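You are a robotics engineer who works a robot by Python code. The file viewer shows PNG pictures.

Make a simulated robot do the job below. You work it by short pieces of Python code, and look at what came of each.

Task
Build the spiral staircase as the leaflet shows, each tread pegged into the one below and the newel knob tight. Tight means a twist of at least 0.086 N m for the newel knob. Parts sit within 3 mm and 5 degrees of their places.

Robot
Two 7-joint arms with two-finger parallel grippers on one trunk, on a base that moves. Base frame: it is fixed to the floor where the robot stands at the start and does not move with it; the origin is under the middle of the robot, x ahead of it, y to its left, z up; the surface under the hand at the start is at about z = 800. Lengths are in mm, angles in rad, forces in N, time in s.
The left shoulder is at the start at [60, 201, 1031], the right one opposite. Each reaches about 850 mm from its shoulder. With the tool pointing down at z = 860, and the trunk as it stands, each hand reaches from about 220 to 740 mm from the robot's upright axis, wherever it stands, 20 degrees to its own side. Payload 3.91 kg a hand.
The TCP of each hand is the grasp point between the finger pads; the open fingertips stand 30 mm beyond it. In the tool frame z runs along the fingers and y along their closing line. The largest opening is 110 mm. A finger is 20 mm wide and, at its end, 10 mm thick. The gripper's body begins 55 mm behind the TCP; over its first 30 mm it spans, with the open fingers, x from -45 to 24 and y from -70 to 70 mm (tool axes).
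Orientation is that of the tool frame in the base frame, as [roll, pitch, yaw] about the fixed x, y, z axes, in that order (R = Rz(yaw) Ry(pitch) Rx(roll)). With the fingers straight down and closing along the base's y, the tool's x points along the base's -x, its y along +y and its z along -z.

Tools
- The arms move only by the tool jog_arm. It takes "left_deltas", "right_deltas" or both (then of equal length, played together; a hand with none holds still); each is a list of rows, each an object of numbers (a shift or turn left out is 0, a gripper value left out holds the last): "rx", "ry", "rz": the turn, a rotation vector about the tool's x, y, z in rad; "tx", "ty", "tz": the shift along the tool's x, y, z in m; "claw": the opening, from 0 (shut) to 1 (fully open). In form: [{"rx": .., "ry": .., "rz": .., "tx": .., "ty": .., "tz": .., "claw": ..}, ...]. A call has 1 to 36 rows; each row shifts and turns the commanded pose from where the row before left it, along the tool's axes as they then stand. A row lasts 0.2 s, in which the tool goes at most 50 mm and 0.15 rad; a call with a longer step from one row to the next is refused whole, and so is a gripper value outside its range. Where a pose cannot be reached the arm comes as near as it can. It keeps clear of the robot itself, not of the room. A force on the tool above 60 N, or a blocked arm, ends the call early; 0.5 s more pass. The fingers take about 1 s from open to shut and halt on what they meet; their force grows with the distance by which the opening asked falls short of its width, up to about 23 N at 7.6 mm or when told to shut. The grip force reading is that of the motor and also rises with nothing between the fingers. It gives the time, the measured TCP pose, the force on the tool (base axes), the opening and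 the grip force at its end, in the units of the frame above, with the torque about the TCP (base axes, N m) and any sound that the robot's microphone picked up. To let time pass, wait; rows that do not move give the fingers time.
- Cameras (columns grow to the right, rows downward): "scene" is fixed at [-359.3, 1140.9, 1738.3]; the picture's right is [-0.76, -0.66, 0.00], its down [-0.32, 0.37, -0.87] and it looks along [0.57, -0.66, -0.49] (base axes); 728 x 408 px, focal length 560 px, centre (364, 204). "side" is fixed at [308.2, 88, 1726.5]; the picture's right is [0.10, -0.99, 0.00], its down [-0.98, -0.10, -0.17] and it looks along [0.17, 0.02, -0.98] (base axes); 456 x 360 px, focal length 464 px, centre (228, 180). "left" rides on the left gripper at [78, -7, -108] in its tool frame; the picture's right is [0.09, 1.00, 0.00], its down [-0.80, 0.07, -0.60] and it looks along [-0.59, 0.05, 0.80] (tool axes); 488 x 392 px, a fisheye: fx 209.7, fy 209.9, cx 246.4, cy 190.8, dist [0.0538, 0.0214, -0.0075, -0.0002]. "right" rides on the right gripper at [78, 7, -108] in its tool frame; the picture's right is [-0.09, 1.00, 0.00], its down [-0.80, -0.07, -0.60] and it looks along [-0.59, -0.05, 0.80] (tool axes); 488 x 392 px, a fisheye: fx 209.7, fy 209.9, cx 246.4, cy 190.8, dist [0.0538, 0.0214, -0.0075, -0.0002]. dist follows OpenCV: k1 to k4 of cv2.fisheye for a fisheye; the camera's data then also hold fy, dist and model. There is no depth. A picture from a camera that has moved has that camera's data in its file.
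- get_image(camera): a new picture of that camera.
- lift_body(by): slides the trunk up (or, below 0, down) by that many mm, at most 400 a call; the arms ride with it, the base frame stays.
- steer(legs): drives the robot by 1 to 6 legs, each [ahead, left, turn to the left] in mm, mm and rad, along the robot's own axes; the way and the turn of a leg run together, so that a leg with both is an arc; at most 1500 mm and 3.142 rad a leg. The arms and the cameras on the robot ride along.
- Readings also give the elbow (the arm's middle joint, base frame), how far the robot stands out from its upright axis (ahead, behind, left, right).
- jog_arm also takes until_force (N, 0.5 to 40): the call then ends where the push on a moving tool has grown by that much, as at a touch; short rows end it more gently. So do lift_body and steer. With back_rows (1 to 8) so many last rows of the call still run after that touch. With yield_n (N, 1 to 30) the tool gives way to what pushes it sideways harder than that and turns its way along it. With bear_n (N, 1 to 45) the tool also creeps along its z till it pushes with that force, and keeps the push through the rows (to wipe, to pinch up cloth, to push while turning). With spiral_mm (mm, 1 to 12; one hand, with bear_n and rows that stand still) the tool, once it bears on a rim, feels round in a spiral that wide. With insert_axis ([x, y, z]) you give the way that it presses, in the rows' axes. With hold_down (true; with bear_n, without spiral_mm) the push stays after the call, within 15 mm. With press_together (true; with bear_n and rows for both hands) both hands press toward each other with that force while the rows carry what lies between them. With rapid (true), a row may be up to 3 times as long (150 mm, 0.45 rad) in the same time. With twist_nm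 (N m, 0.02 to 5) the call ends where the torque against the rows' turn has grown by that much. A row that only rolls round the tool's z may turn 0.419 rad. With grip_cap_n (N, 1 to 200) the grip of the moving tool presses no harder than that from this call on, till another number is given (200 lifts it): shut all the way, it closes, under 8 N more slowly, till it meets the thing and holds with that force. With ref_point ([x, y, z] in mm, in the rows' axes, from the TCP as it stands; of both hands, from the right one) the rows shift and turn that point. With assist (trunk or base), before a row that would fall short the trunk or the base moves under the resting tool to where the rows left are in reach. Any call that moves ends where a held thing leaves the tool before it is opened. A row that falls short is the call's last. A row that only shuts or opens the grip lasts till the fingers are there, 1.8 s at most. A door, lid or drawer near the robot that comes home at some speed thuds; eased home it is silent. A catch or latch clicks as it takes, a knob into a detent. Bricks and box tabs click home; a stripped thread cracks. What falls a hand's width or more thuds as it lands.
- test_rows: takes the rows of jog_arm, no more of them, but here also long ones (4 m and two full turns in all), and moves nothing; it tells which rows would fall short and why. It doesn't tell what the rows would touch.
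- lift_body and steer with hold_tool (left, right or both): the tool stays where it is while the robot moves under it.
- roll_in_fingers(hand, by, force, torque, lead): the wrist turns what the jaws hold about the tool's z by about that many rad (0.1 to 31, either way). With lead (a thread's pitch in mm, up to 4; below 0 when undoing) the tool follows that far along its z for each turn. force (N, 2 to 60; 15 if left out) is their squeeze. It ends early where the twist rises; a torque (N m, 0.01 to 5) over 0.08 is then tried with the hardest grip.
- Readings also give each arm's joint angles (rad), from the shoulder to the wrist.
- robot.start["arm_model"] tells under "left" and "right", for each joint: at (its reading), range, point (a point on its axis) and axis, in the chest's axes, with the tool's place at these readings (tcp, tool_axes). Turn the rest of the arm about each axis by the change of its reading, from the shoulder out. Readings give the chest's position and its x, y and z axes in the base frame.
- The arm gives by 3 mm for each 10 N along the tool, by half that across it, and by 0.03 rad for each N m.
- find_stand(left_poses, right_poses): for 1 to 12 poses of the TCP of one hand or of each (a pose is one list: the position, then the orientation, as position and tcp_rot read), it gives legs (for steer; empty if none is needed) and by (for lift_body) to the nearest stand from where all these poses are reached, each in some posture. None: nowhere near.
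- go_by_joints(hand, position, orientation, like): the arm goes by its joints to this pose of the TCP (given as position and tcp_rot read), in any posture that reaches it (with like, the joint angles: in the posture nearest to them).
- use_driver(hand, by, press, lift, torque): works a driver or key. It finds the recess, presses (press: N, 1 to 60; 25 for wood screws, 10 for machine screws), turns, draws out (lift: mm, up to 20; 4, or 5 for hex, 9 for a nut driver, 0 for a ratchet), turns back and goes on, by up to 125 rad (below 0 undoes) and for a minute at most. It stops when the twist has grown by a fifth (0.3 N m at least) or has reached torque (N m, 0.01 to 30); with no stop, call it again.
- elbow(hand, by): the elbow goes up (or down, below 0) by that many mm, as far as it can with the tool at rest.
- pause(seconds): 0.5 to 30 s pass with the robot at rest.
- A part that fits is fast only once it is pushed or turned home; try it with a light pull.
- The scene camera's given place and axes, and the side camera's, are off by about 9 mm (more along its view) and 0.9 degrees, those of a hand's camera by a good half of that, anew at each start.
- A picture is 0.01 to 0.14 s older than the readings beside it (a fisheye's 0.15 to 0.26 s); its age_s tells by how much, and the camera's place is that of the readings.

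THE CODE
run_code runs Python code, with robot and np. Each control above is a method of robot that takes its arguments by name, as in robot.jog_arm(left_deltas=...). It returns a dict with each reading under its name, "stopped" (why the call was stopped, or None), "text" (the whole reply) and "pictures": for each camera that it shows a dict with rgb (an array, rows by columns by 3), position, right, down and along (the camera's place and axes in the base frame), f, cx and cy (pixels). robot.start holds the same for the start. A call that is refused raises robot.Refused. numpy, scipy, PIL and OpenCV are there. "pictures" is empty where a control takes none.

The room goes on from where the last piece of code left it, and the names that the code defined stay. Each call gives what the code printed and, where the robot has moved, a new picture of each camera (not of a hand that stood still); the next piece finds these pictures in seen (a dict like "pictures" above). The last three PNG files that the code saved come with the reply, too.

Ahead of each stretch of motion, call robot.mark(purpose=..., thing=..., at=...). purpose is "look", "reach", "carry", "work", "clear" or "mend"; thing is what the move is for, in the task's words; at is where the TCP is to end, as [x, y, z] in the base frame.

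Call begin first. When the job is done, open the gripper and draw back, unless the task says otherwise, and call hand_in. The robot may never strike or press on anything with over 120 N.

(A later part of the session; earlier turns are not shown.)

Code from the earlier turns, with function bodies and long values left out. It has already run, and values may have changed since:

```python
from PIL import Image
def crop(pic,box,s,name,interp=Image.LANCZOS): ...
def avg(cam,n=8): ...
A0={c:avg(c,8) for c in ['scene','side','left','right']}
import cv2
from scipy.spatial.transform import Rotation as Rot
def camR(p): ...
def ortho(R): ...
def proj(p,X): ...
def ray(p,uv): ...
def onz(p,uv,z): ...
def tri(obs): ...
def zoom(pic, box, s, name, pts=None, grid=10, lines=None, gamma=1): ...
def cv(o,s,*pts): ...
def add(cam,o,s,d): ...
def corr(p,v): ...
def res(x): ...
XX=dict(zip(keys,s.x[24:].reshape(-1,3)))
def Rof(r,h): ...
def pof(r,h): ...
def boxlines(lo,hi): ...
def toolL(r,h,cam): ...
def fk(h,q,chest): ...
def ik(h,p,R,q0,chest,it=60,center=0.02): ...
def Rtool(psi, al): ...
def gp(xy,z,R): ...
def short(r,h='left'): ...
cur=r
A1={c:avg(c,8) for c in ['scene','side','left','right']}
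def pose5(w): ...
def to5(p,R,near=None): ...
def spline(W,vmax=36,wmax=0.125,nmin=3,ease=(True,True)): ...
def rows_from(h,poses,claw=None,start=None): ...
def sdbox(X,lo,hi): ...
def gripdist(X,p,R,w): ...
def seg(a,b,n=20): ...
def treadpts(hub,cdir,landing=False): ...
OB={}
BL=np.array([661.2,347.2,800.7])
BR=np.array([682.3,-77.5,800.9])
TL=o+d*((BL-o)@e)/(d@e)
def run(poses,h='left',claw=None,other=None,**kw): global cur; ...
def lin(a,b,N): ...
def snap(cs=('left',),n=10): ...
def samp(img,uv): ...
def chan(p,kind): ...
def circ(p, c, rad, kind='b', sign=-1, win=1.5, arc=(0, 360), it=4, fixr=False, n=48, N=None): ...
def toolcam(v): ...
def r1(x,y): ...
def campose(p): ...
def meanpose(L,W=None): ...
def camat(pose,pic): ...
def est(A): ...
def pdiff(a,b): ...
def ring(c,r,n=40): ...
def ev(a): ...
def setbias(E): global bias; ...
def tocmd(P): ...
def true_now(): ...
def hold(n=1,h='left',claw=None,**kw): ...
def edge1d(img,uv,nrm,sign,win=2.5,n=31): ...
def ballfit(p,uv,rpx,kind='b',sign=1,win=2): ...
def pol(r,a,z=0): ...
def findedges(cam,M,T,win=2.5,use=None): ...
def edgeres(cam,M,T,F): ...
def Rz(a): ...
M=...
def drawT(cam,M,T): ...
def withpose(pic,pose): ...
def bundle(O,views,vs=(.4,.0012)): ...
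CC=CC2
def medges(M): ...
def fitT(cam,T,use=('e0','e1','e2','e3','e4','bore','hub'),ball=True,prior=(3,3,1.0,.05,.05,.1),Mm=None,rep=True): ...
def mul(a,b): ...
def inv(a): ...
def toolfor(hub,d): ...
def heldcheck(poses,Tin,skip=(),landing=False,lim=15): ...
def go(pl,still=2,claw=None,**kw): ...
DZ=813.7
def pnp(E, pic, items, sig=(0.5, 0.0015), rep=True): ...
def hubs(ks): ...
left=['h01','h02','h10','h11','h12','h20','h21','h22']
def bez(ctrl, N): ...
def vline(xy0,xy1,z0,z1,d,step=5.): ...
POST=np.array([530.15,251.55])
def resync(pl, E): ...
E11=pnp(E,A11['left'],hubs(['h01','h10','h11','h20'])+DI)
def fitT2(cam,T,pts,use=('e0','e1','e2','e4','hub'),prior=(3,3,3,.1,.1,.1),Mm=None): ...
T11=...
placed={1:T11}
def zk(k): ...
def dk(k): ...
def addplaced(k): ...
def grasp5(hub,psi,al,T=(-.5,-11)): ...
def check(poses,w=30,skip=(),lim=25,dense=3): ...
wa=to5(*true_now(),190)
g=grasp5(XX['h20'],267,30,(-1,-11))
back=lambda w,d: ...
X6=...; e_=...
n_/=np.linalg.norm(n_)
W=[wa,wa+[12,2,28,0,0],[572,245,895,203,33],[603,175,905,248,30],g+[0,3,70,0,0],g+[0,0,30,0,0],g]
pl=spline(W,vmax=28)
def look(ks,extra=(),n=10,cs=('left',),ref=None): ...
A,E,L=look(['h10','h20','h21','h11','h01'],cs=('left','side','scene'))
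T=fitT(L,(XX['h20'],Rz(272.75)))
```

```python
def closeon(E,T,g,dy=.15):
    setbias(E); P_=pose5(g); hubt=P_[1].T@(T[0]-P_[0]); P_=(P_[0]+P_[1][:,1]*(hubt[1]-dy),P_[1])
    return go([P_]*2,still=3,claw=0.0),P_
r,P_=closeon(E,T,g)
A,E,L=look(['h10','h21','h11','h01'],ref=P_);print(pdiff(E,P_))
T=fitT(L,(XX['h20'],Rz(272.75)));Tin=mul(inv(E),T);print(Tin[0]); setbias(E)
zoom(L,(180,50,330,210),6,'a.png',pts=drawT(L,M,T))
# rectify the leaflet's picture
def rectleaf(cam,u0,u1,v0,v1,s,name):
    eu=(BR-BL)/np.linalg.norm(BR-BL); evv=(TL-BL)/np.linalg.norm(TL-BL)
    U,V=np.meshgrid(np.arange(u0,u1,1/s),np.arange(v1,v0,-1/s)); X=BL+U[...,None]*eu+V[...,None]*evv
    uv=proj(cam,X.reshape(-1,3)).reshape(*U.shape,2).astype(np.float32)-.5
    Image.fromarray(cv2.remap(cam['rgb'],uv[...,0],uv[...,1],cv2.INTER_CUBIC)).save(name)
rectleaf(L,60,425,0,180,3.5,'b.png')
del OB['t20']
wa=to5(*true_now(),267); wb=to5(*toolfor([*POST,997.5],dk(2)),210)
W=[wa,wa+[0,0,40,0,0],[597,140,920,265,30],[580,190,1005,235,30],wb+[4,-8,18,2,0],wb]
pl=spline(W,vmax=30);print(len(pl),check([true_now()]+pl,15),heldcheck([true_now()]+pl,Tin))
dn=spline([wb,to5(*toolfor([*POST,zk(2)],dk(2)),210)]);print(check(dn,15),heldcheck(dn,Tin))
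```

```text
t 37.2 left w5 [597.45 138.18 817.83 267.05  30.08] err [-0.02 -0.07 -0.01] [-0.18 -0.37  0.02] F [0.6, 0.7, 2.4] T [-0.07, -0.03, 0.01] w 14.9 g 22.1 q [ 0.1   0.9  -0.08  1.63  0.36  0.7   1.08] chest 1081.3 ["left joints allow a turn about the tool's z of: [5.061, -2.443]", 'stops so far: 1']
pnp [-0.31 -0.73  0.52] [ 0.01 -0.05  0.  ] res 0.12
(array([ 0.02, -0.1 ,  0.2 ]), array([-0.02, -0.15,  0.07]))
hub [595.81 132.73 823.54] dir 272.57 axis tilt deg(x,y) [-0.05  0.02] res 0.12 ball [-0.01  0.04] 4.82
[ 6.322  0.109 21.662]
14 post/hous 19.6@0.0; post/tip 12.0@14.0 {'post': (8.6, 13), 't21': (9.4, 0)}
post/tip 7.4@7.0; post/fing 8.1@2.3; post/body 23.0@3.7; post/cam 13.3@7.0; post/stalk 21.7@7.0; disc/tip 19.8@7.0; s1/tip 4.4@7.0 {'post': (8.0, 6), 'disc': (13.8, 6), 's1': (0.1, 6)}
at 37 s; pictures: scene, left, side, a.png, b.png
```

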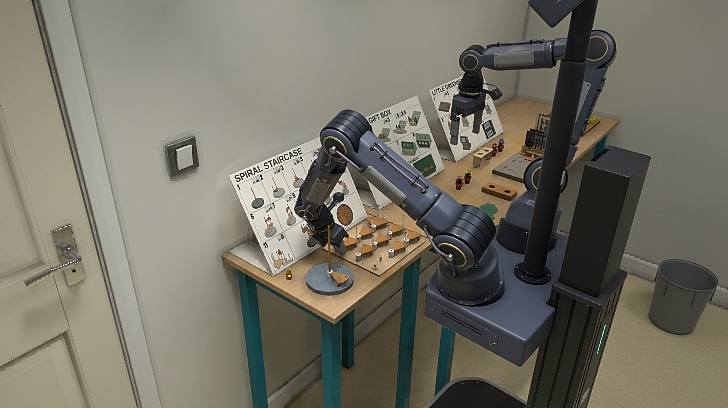

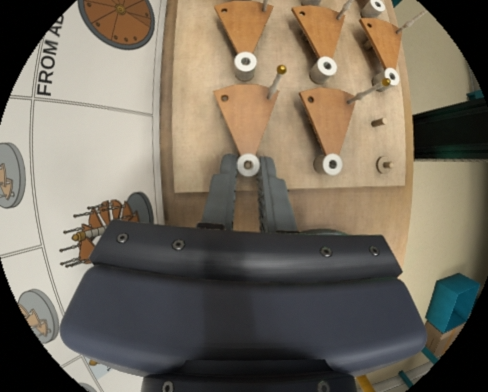

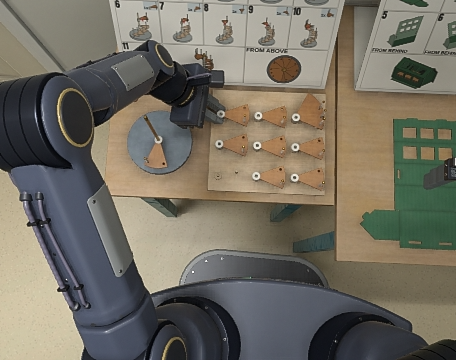

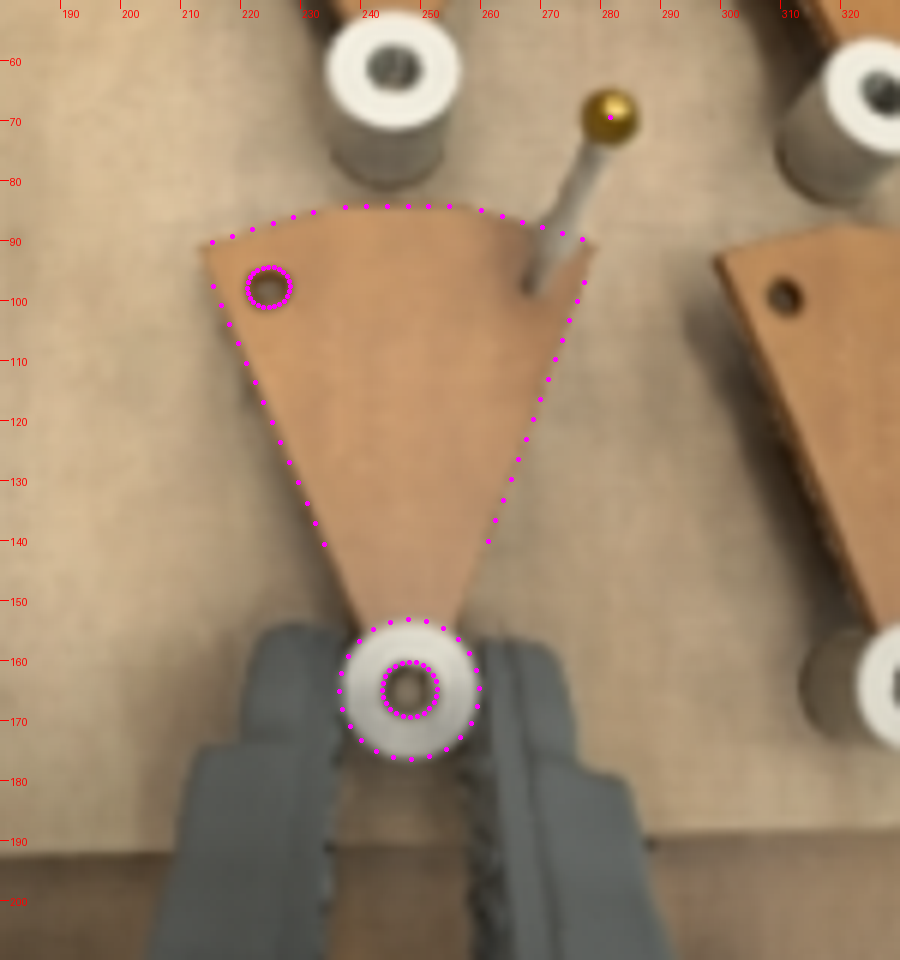

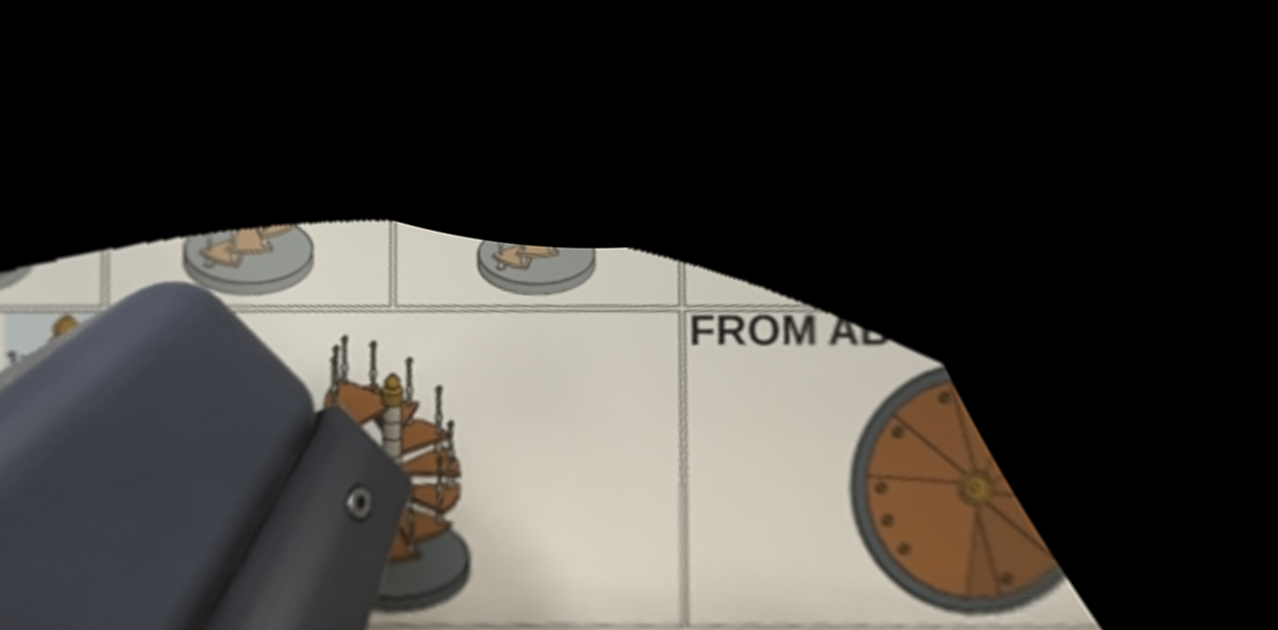

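```python
def overpost(ks,ref,landing=False,Mm=None,use=None):
    global Tin
    A,E,L=look(ks,n=16,cs=('left','side','scene'),ref=ref)
    T=fitT(L,mul(E,Tin),Mm=Mm,**({'use':use} if use else {})); print('shift in hand',pdiff(mul(inv(E),T),Tin))
    print('disc',circ(L,[*POST,DZ],65.3,'rb',1,win=3,arc=(0,360),n=160,fixr=True))
    u,v=proj(L,T[0])[0].astype(int); box=(u-20,v-20,u+20,v+25)
    zoom(L,box,16,'a.png',lines=[proj(L,ring([*POST,976],2.0)),proj(L,ring(T[0]-17*T[1][:,2],3.15))],grid=5)
    zoom(L,box,16,'b.png',grid=5)
    zoom(L,(170,50,330,230),5,'c.png')
    return A,E,L,T
robot.mark(purpose='carry',thing='second tread',at=toolfor([*POST,zk(2)],dk(2))[0].tolist())
r=go(pl)
A,E,L,T=overpost(left,pl[-1])
```

```text
t 40.5 left w5 [534.48 255.54 992.77 210.18  30.25] err [-0.58  0.54  0.93] [ 0.09  0.07 -0.24] F [0.1, -0.1, 0.0] T [0.01, -0.01, -0.01] w 14.9 g 23.0 q [ 0.1   0.61 -0.06  1.41 -0.1   1.56  0.47] chest 1081.2 ["left joints allow a turn about the tool's z of: [4.189, -3.316]", 'stops so far: 1']
pnp [0.04 0.32 0.03] [-0.   -0.02 -0.06] res 0.07
hub [530.22 253.43 997.44] dir 216.02 axis tilt deg(x,y) [ 0.71 -0.  ] res 0.13 ball [0.01 0.02] 4.39
shift in hand (array([ 0.02,  0.21, -0.1 ]), array([ 0.14,  0.5 , -0.25]))
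disc (array([529.856, 251.051, 813.7  ]), 65.3, 0.1392492488077784, 103)
at 41 s; pictures: scene, left, side, a.png, b.png, c.png
```

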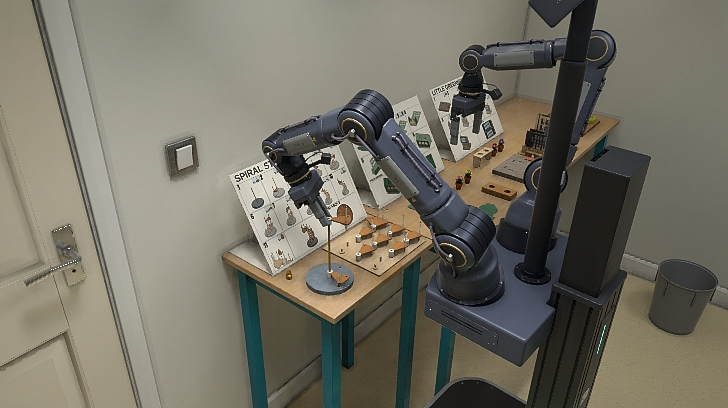

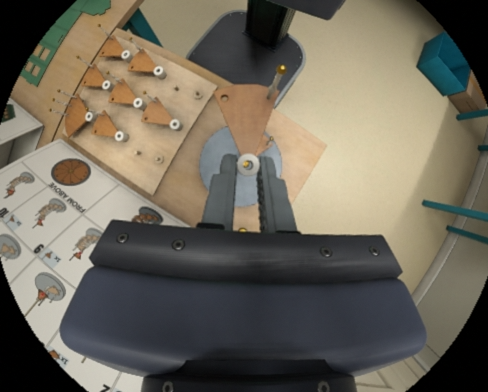

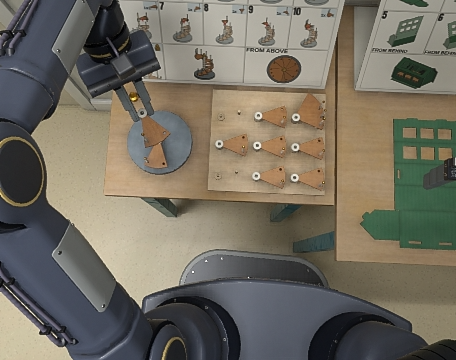

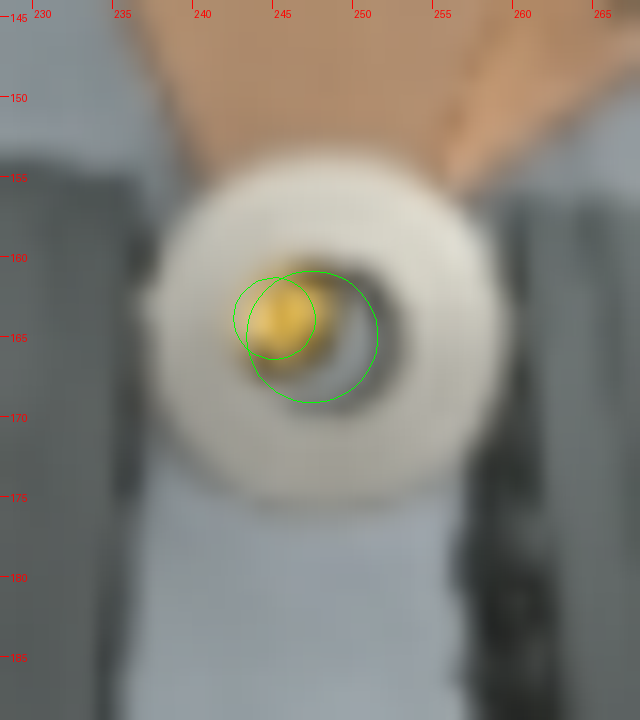

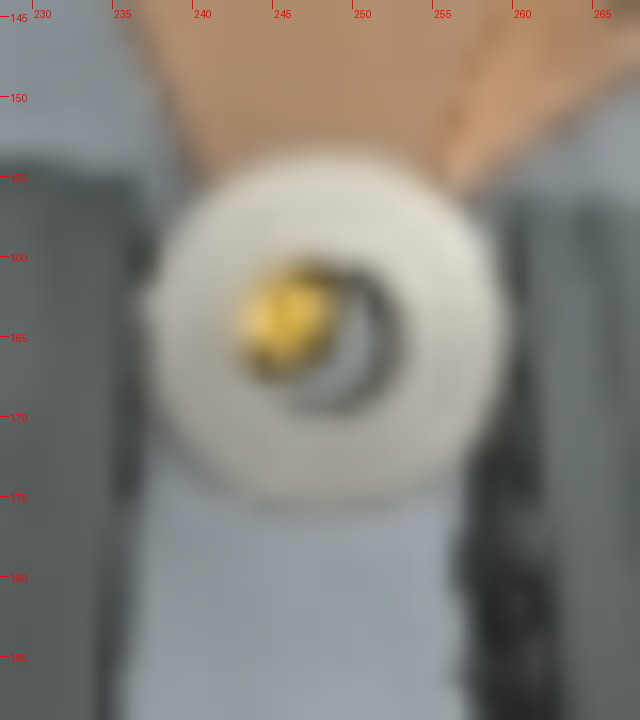

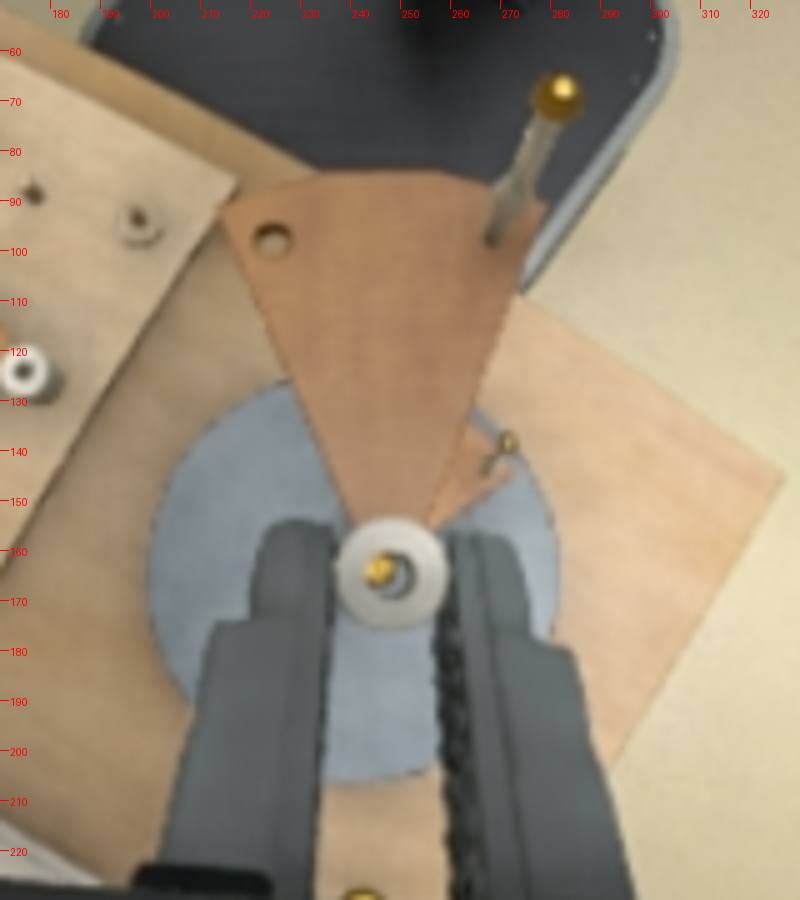

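```python
tip=onz(L,(245.6,163.7),976)[0];print(tip)
Tin=meanpose([Tin,mul(inv(E),T)],[1,2]); setbias(E)
PT=(POST+tip[:2])/2
pl=[toolfor([*PT,997],dk(2)),toolfor([*PT,995.5],dk(2))]
r=go(pl)
A,E,L,T=overpost(left,pl[-1])
```

```text
[529.815 251.743 976.   ]
t 41.4 left w5 [534.65 252.73 991.64 210.18  29.62] err [-0.25 -0.57  1.71] [ 0.15 -0.11 -0.26] F [0.3, 0.4, -0.1] T [0.02, 0.0, 0.04] w 14.9 g 23.5 q [ 0.09  0.61 -0.06  1.42 -0.09  1.54  0.48] chest 1081.2 ["left joints allow a turn about the tool's z of: [4.189, -3.316]", 'stops so far: 1']
pnp [-0.07 -0.3  -0.02] [-0.01 -0.01 -0.02] res 0.08
hub [530.8  251.28 995.99] dir 215.74 axis tilt deg(x,y) [ 0.23 -0.13] res 0.11 ball [-0.    0.03] 4.4
shift in hand (array([ 0.08, -0.05, -0.54]), array([-0.21,  0.15,  0.02]))
disc (array([530.075, 251.28 , 813.7  ]), 65.3, 0.13240981242526523, 100)
at 41 s; pictures: scene, side, a.png, b.png, c.png
```

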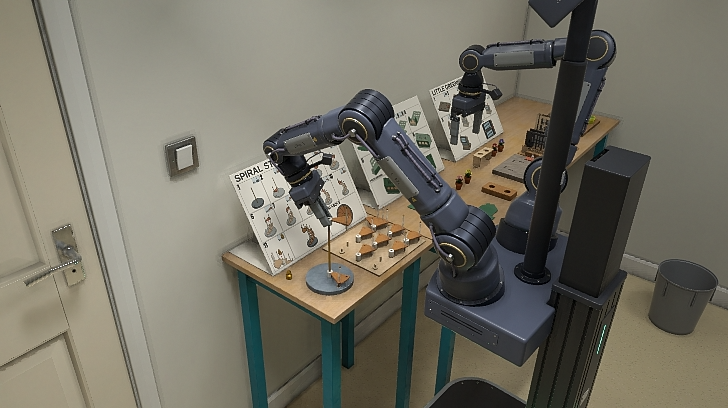

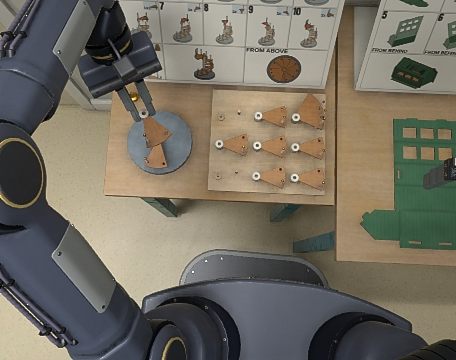

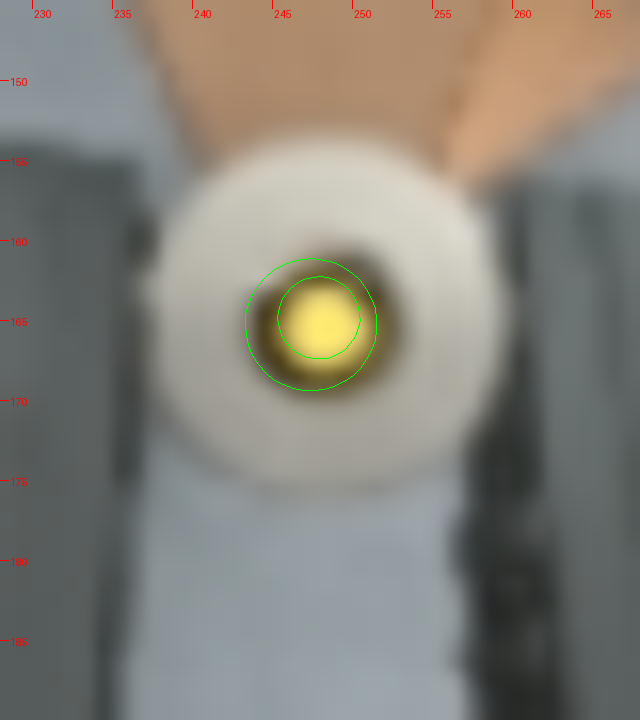

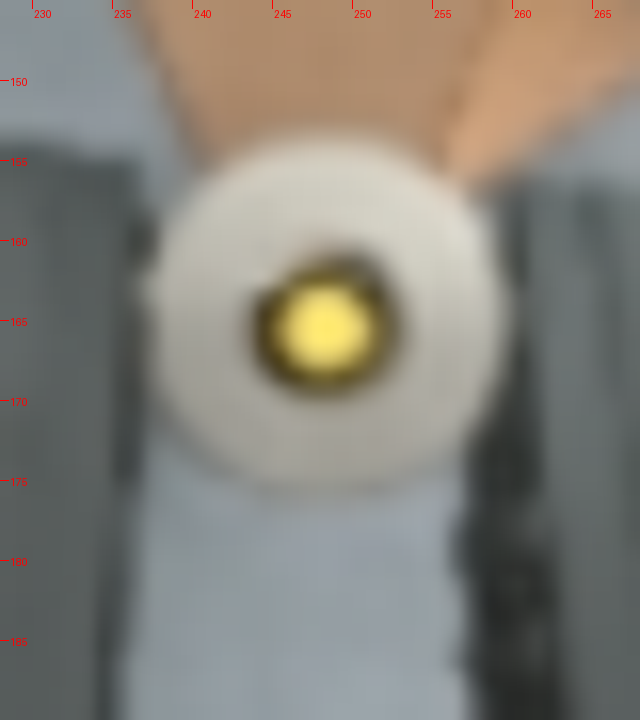

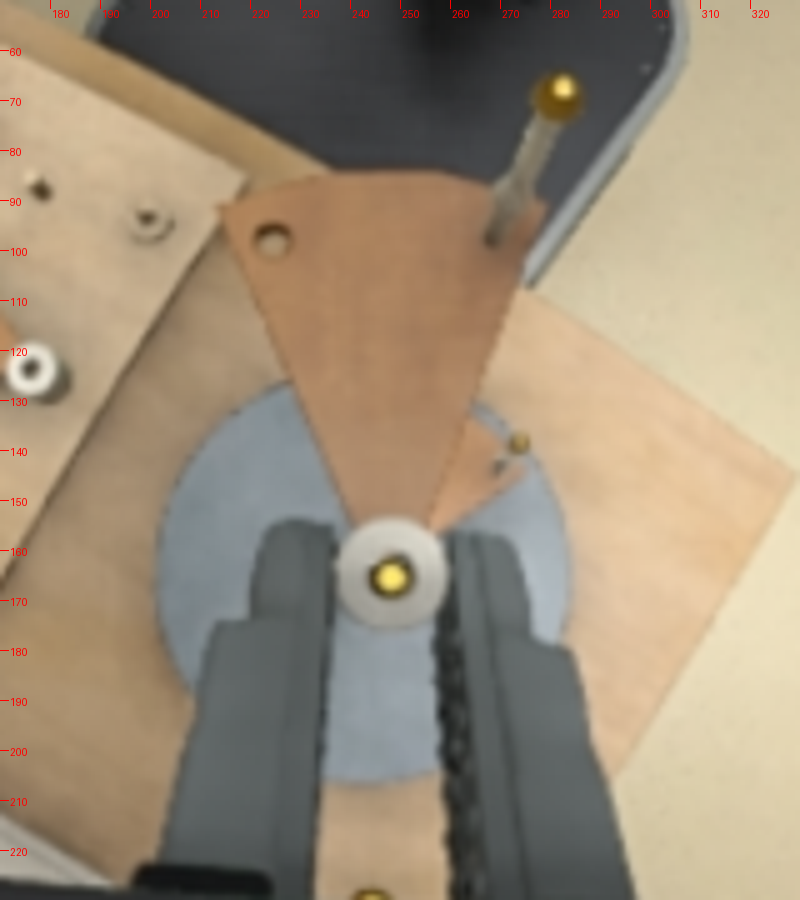

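```python
setbias(E)
def slide(k,xy0,z0,zend,d=None,guard=6):
    d=dk(k) if d is None else d
    pl=[toolfor([*xy0,z0-1],d),toolfor([*xy0,z0-3],d),toolfor([*xy0,z0-6],d)]+vline(xy0,POST,z0-6,zend,d)
    r=go(pl,until_force=guard); return r,pl
r,pl=slide(2,np.array([530.4,251.75]),995.7,zk(2)+8)
DI=[([*POST,DZ],65.3,'rb',1,(0,360),120)]
def low(ks,ref,k,disc=DI,use=('e0','e1','e2','e3','e4'),Mm=None):
    A,E,L=look(ks,disc,cs=('left','side','scene'),ref=ref)
    Tw=mul(E,Tin); print('by hand: hub',Tw[0].round(2),'dir',(np.degrees(np.arctan2(Tw[1][1,0],Tw[1][0,0]))%360).round(2),'tilt',np.degrees(Tw[1][:2,2]).round(2),'nominal z',zk(k),dk(k)%360)
    zoom(L,(150,40,350,230),5,'a.png',pts=drawT(L,Mm or M,Tw))
    zoom(A['scene'],(295,205,375,300),11,'b.png',grid=5,gamma=.7)
    return A,E,L
A,E,L=low(['h10','h01','h11','h21'],None,2)
zoom(A['side'],(125,110,200,180),12,'c.png')
```

```text
t 48.0 left w5 [534.48 254.05 851.47 210.65  29.79] err [0.02 0.56 1.3 ] [-0.06 -0.05  0.12] F [-2.5, 0.2, 1.0] T [-0.01, 0.07, -0.04] w 14.9 g 22.9 q [ 0.2   0.86 -0.07  1.47 -0.12  1.24  0.42] chest 1081.6 ["left joints allow a turn about the tool's z of: [4.014, -3.316]", 'stops so far: 1']
pnp [-0.26 -0.55 -0.02] [-0.05 -0.03 -0.01] res 0.1
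by hand: hub [530.8  251.85 855.96] dir 216.36 tilt [0.02 0.26] nominal z 847.7 215.95
at 48 s; pictures: scene, left, side, a.png, b.png, c.png
```

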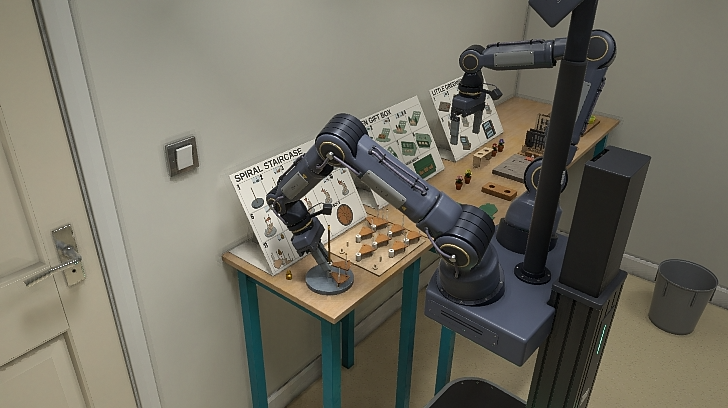

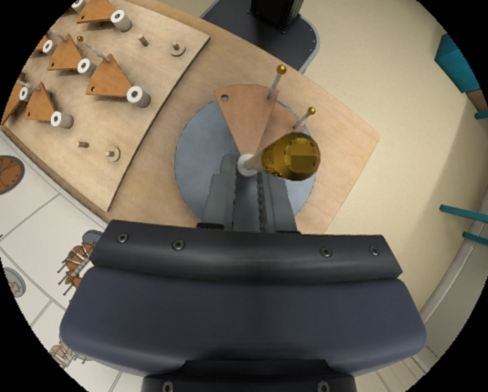

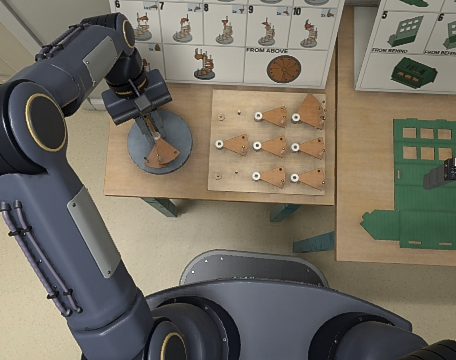

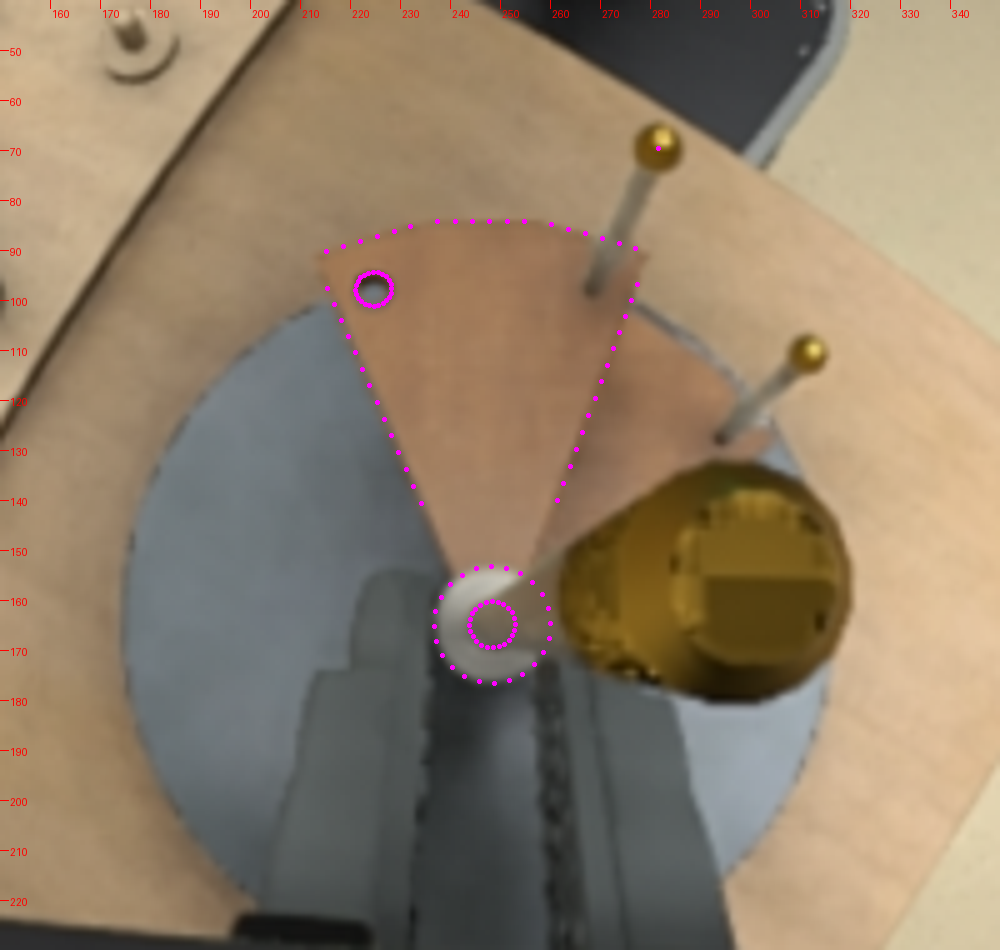

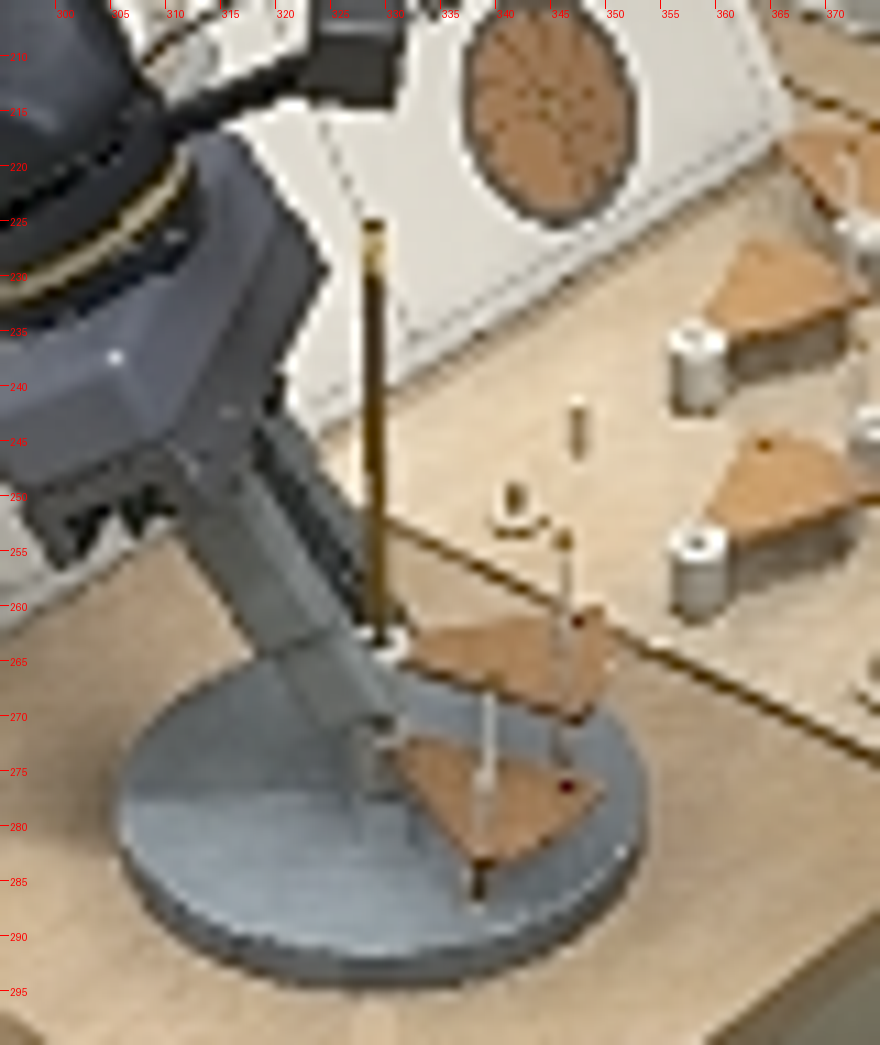

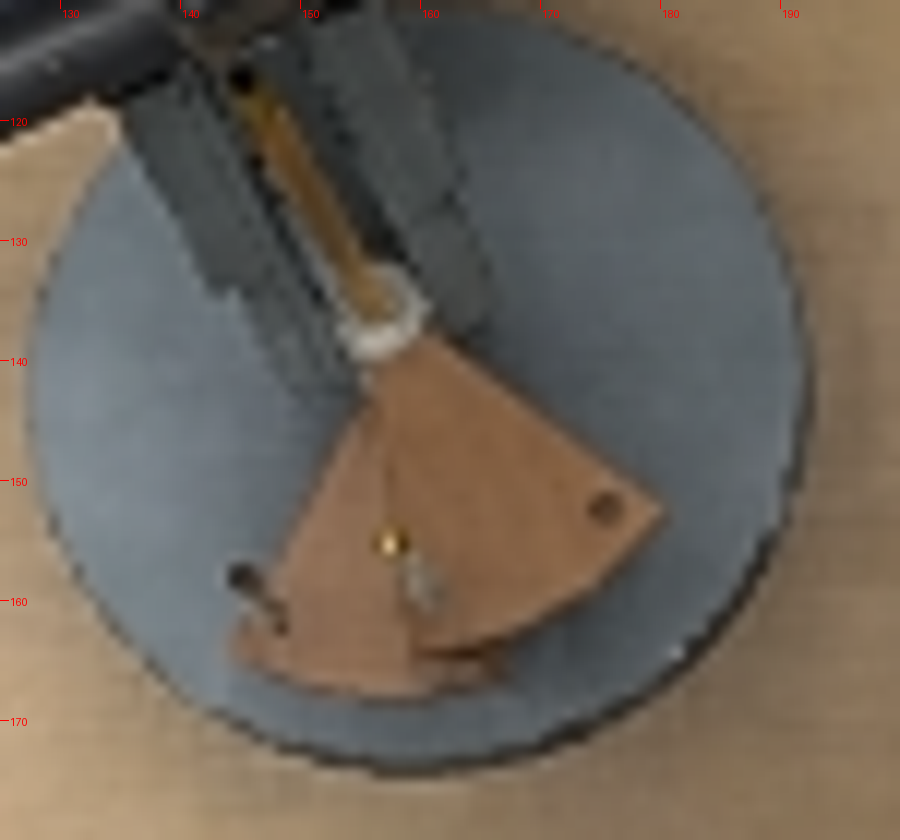

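```python
def seat(k,E,xy,d,press=2.5,guard=13):
    F=np.array(cur.get('left_mean force',cur['left_wrist_force']),float); print('F',F)
    setbias((E[0]-np.r_[F[:2]*.17,0],E[1]))
    z0=mul(true_now(),Tin)[0][2]
    pl=[toolfor([*xy,z0-.7],d),toolfor([*xy,z0-2],d)]+vline(xy,xy,z0-2,zk(k)-press,d,1.5)
    robot.mark(purpose='work',thing=NM[k],at=toolfor([*xy,zk(k)],d)[0].tolist())
    r=go(pl,still=3,until_force=guard); print(r.get('left_mean force')); return r,pl
NM={1:'first tread',2:'second tread',3:'third tread',4:'fourth tread',5:'fifth tread',6:'sixth tread',7:'seventh tread',8:'eighth tread',9:'landing tread'}
r,pl=seat(2,E,np.array([530.0,251.4]),216.25)
A,E,L=low(['h10','h01','h11','h21'],None,2)
T=fitT(L,mul(E,Tin),use=('e0','e1','e2','e3','hub'),ball=True)
zoom(A['side'],(125,110,200,180),12,'c.png')
```

```text
F [-2.54  0.16  1.18]
t 50.4 left w5 [534.2  252.74 841.91 210.04  29.97] err [ 1.14 -0.42  2.42] [-0.1   0.3  -0.37] F [-0.8, 0.3, 8.3] T [-0.07, 0.09, -0.01] w 14.9 g 22.6 q [ 0.2   0.88 -0.07  1.46 -0.12  1.23  0.42] chest 1081.7 ["left joints allow a turn about the tool's z of: [4.014, -3.316]", 'stops so far: 1']
[0.41, 0.39, 7.73]
pnp [0.06 0.26 0.34] [-0.03 -0.05  0.01] res 0.09
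by hand: hub [530.3  251.26 847.46] dir 215.82 tilt [ 0.33 -0.01] nominal z 847.7 215.95
hub [530.22 251.26 847.35] dir 216.0 axis tilt deg(x,y) [0.17 0.01] res 0.08 ball [-0.01  0.02] 4.87
at 50 s; pictures: scene, left, side, a.png, b.png, c.png
```

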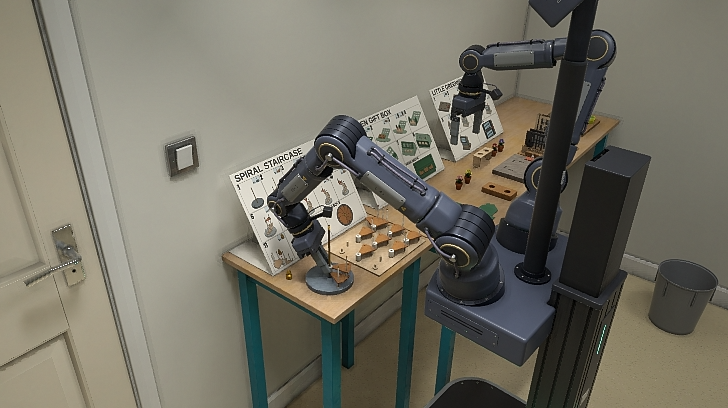

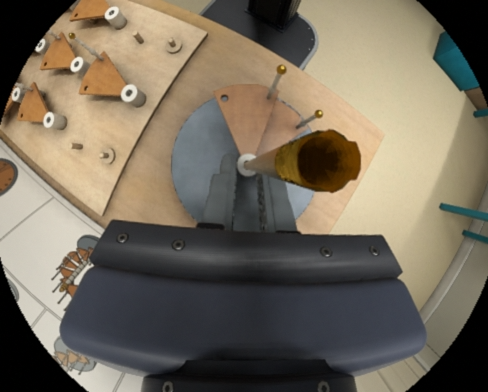

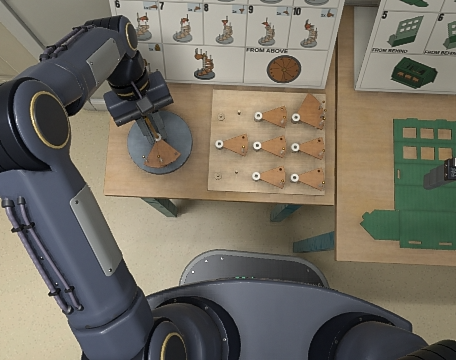

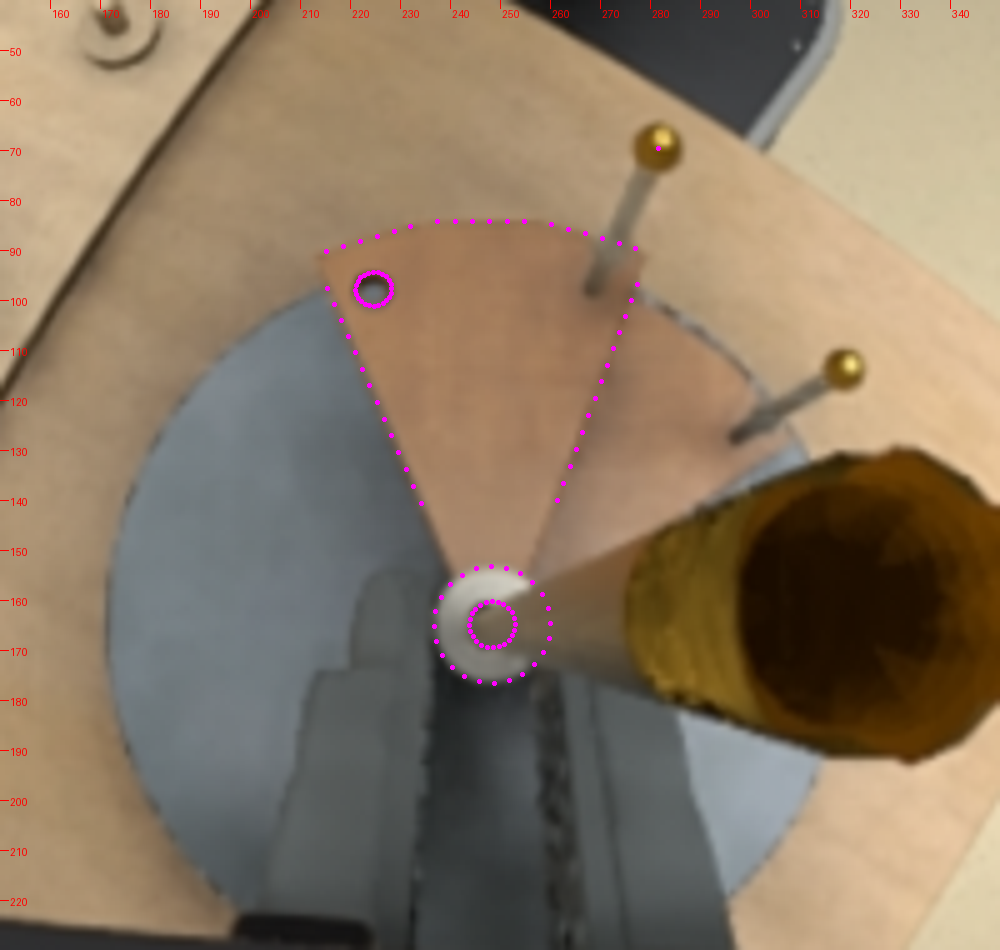

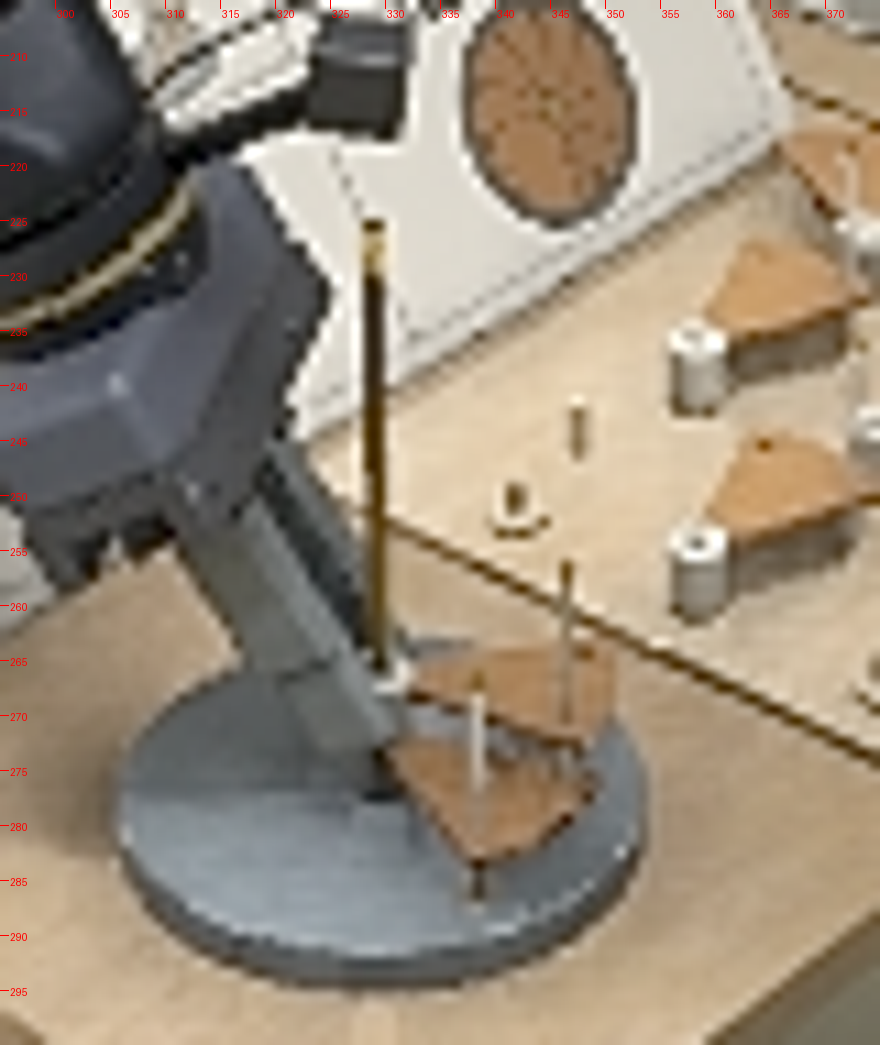

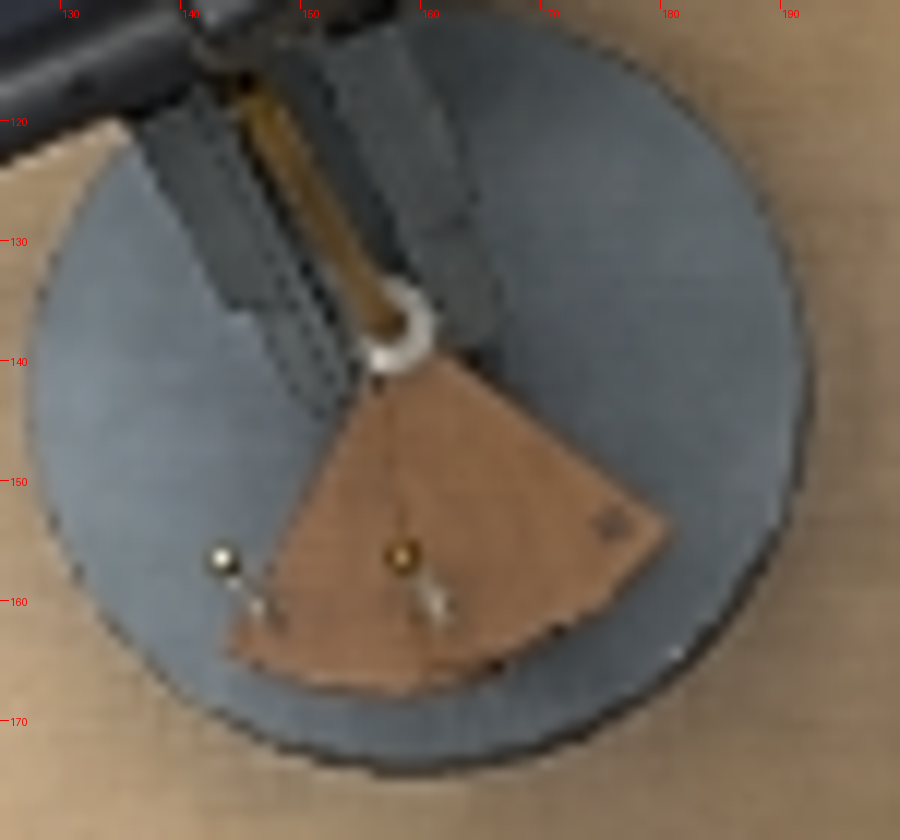

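```python
def release(k,E,claw=.24):
    F=np.array(cur.get('left_mean force',cur['left_wrist_force']),float)
    setbias((E[0]-F*[.17,.17,.28],E[1]))
    robot.mark(purpose='clear',thing=NM[k],at=E[0].tolist())
    P_=tocmd([(E[0]+[0,0,-.3],E[1])])
    r=run(P_+P_,claw=[0,claw]); addplaced(k); return r
r=release(2,E)
wa=to5(*true_now(),210)
g=grasp5(XX['h21'],268,30,(-1,-11))
W=[wa,wa+[8,5,22,0,0],[568,262,905,216,30],[598,170,910,250,30],g+[0,8,70,0,0],g+[0,0,30,0,0],g]
pl=spline(W,vmax=30);print(len(pl),check([true_now()]+pl,27))
```

```text
t 51.3 left w5 [533.83 253.67 840.54 210.21  29.62] err [ 0.57  0.42 -0.74] [ 0.07  0.   -0.2 ] F [-0.1, -0.4, -0.9] T [0.04, 0.02, 0.0] w 25.8 g 0.1 q [ 0.19  0.87 -0.07  1.47 -0.13  1.21  0.42] chest 1081.5 ["left joints allow a turn about the tool's z of: [4.014, -3.316]", 'stops so far: 1']
15 post/tip 9.7@2.7; post/fing 13.4@0.0; post/body 22.9@0.0; post/stalk 21.1@0.0; post/cam 12.8@0.0; t10/tip 18.1@14.7; t10/fing 13.8@15.0; t21/tip 5.5@13.7; t21/fing 15.3@15.0; disc/tip 19.2@0.0; s1/tip 7.2@0.0; s2/tip 4.9@0.7; s2/fing 15.3@0.0
at 51 s; pictures: scene, left, side
```

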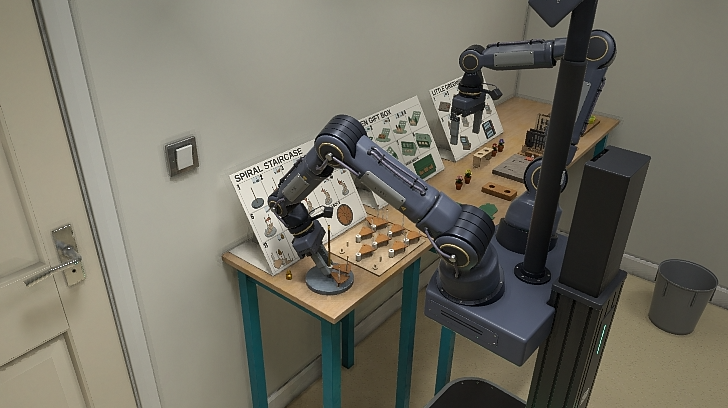

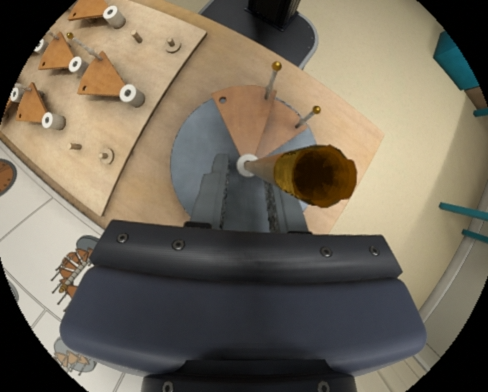

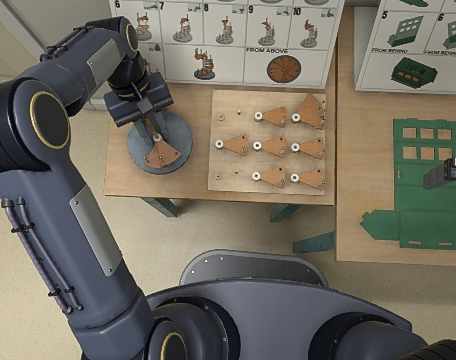

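```python
def rested(k,ks,disc=DI,use=('e0','e1','e2','e3','hub','hole'),Mm=None):
    A,E,L=look(ks,disc,cs=('left','side'))
    T0=(np.array([*POST,zk(k)]),Rot.from_rotvec(np.radians(2.5)*ev(dk(k)+140)).as_matrix()@Rz(dk(k)))
    T=fitT(L,T0,use=use,prior=(1,1,1,.1,.1,.1),Mm=Mm)
    print(' hole',(T[0]+T[1]@pol(50,18,0)).round(2),'nominal',(np.array([*POST,zk(k)])+pol(50,dk(k)+18)).round(2),'peg shoulder',(T[0]+T[1]@pol(50,-18,-17)).round(2),'nominal',(np.array([*POST,zk(k-1)])+pol(50,dk(k)-18)).round(2))
    zoom(L,(170,40,350,230),5,'d.png',pts=drawT(L,Mm or M,T)); placed[k]=T; return A,E,L,T
A,E,L,T=rested(2,['h10','h01','h11','h21'])
setbias(E); wa=to5(*true_now(),210)
W=[wa,wa+[8,5,22,0,0],[575,268,905,214,30],[605,175,912,250,30],g+[0,8,70,0,0],g+[0,0,30,0,0],g]
pl=spline(W,vmax=30);print(len(pl),check([true_now()]+pl,27,lim=16))
robot.mark(purpose='reach',thing=NM[3],at=pl[-1][0].tolist())
r=go(pl)
def atpick(key,ks,Mm=None,**kw):
    A,E,L=look(ks,ref=pl[-1]);print(pdiff(E,pl[-1]))
    T=fitT(L,(XX[key],Rz(272.75)),Mm=Mm,**kw);print('in tool',mul(inv(E),T)[0])
    zoom(L,(170,50,330,250),5,'a.png',pts=drawT(L,Mm or M,T)); return A,E,L,T
A,E,L,T=atpick('h21',['h21','h22','h11','h12','h01'])
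```

```text
pnp [-0.62 -0.42  0.24] [-0.02 -0.03 -0.04] res 0.08
hub [529.61 251.31 847.36] dir 217.6 axis tilt deg(x,y) [-1.95 -2.64] res 0.09 ball [0.   0.01] 4.89
 hole [501.43 210.11 844.5 ] nominal [500.73 211.12 847.7 ] peg shoulder [483.14 235.35 828.01] nominal [482.58 236.14 830.7 ]
15 post/tip 11.3@2.3; post/fing 13.5@0.0; post/cam 12.0@0.0; t10/fing 13.8@15.0; t21/tip 5.5@13.7; t21/fing 15.3@15.0; s1/tip 7.0@0.0; s2/tip 5.1@1.3; s2/fing 14.6@0.0
t 54.8 left w5 [599.91  62.08 818.93 268.11  30.08] err [0.59 0.58 0.57] [ 0.02 -0.03 -0.16] F [0.7, 0.0, 0.0] T [0.02, -0.01, 0.01] w 25.8 g 0.1 q [-0.04  0.95 -0.05  1.64  0.39  0.6   1.22] chest 1081.6 ["left joints allow a turn about the tool's z of: [5.236, -2.269]", 'stops so far: 1']
pnp [-0.58 -0.17  0.67] [-0.01 -0.02  0.11] res 0.11
(array([-0.73,  0.06,  0.54]), array([-0.07, -0.08,  0.22]))
hub [599.46  57.36 823.98] dir 272.81 axis tilt deg(x,y) [-0.33 -0.14] res 0.1 ball [-0.01  0.03] 4.82
in tool [ 6.173 -0.875 21.491]
at 55 s; pictures: scene, left, side, d.png, a.png
```

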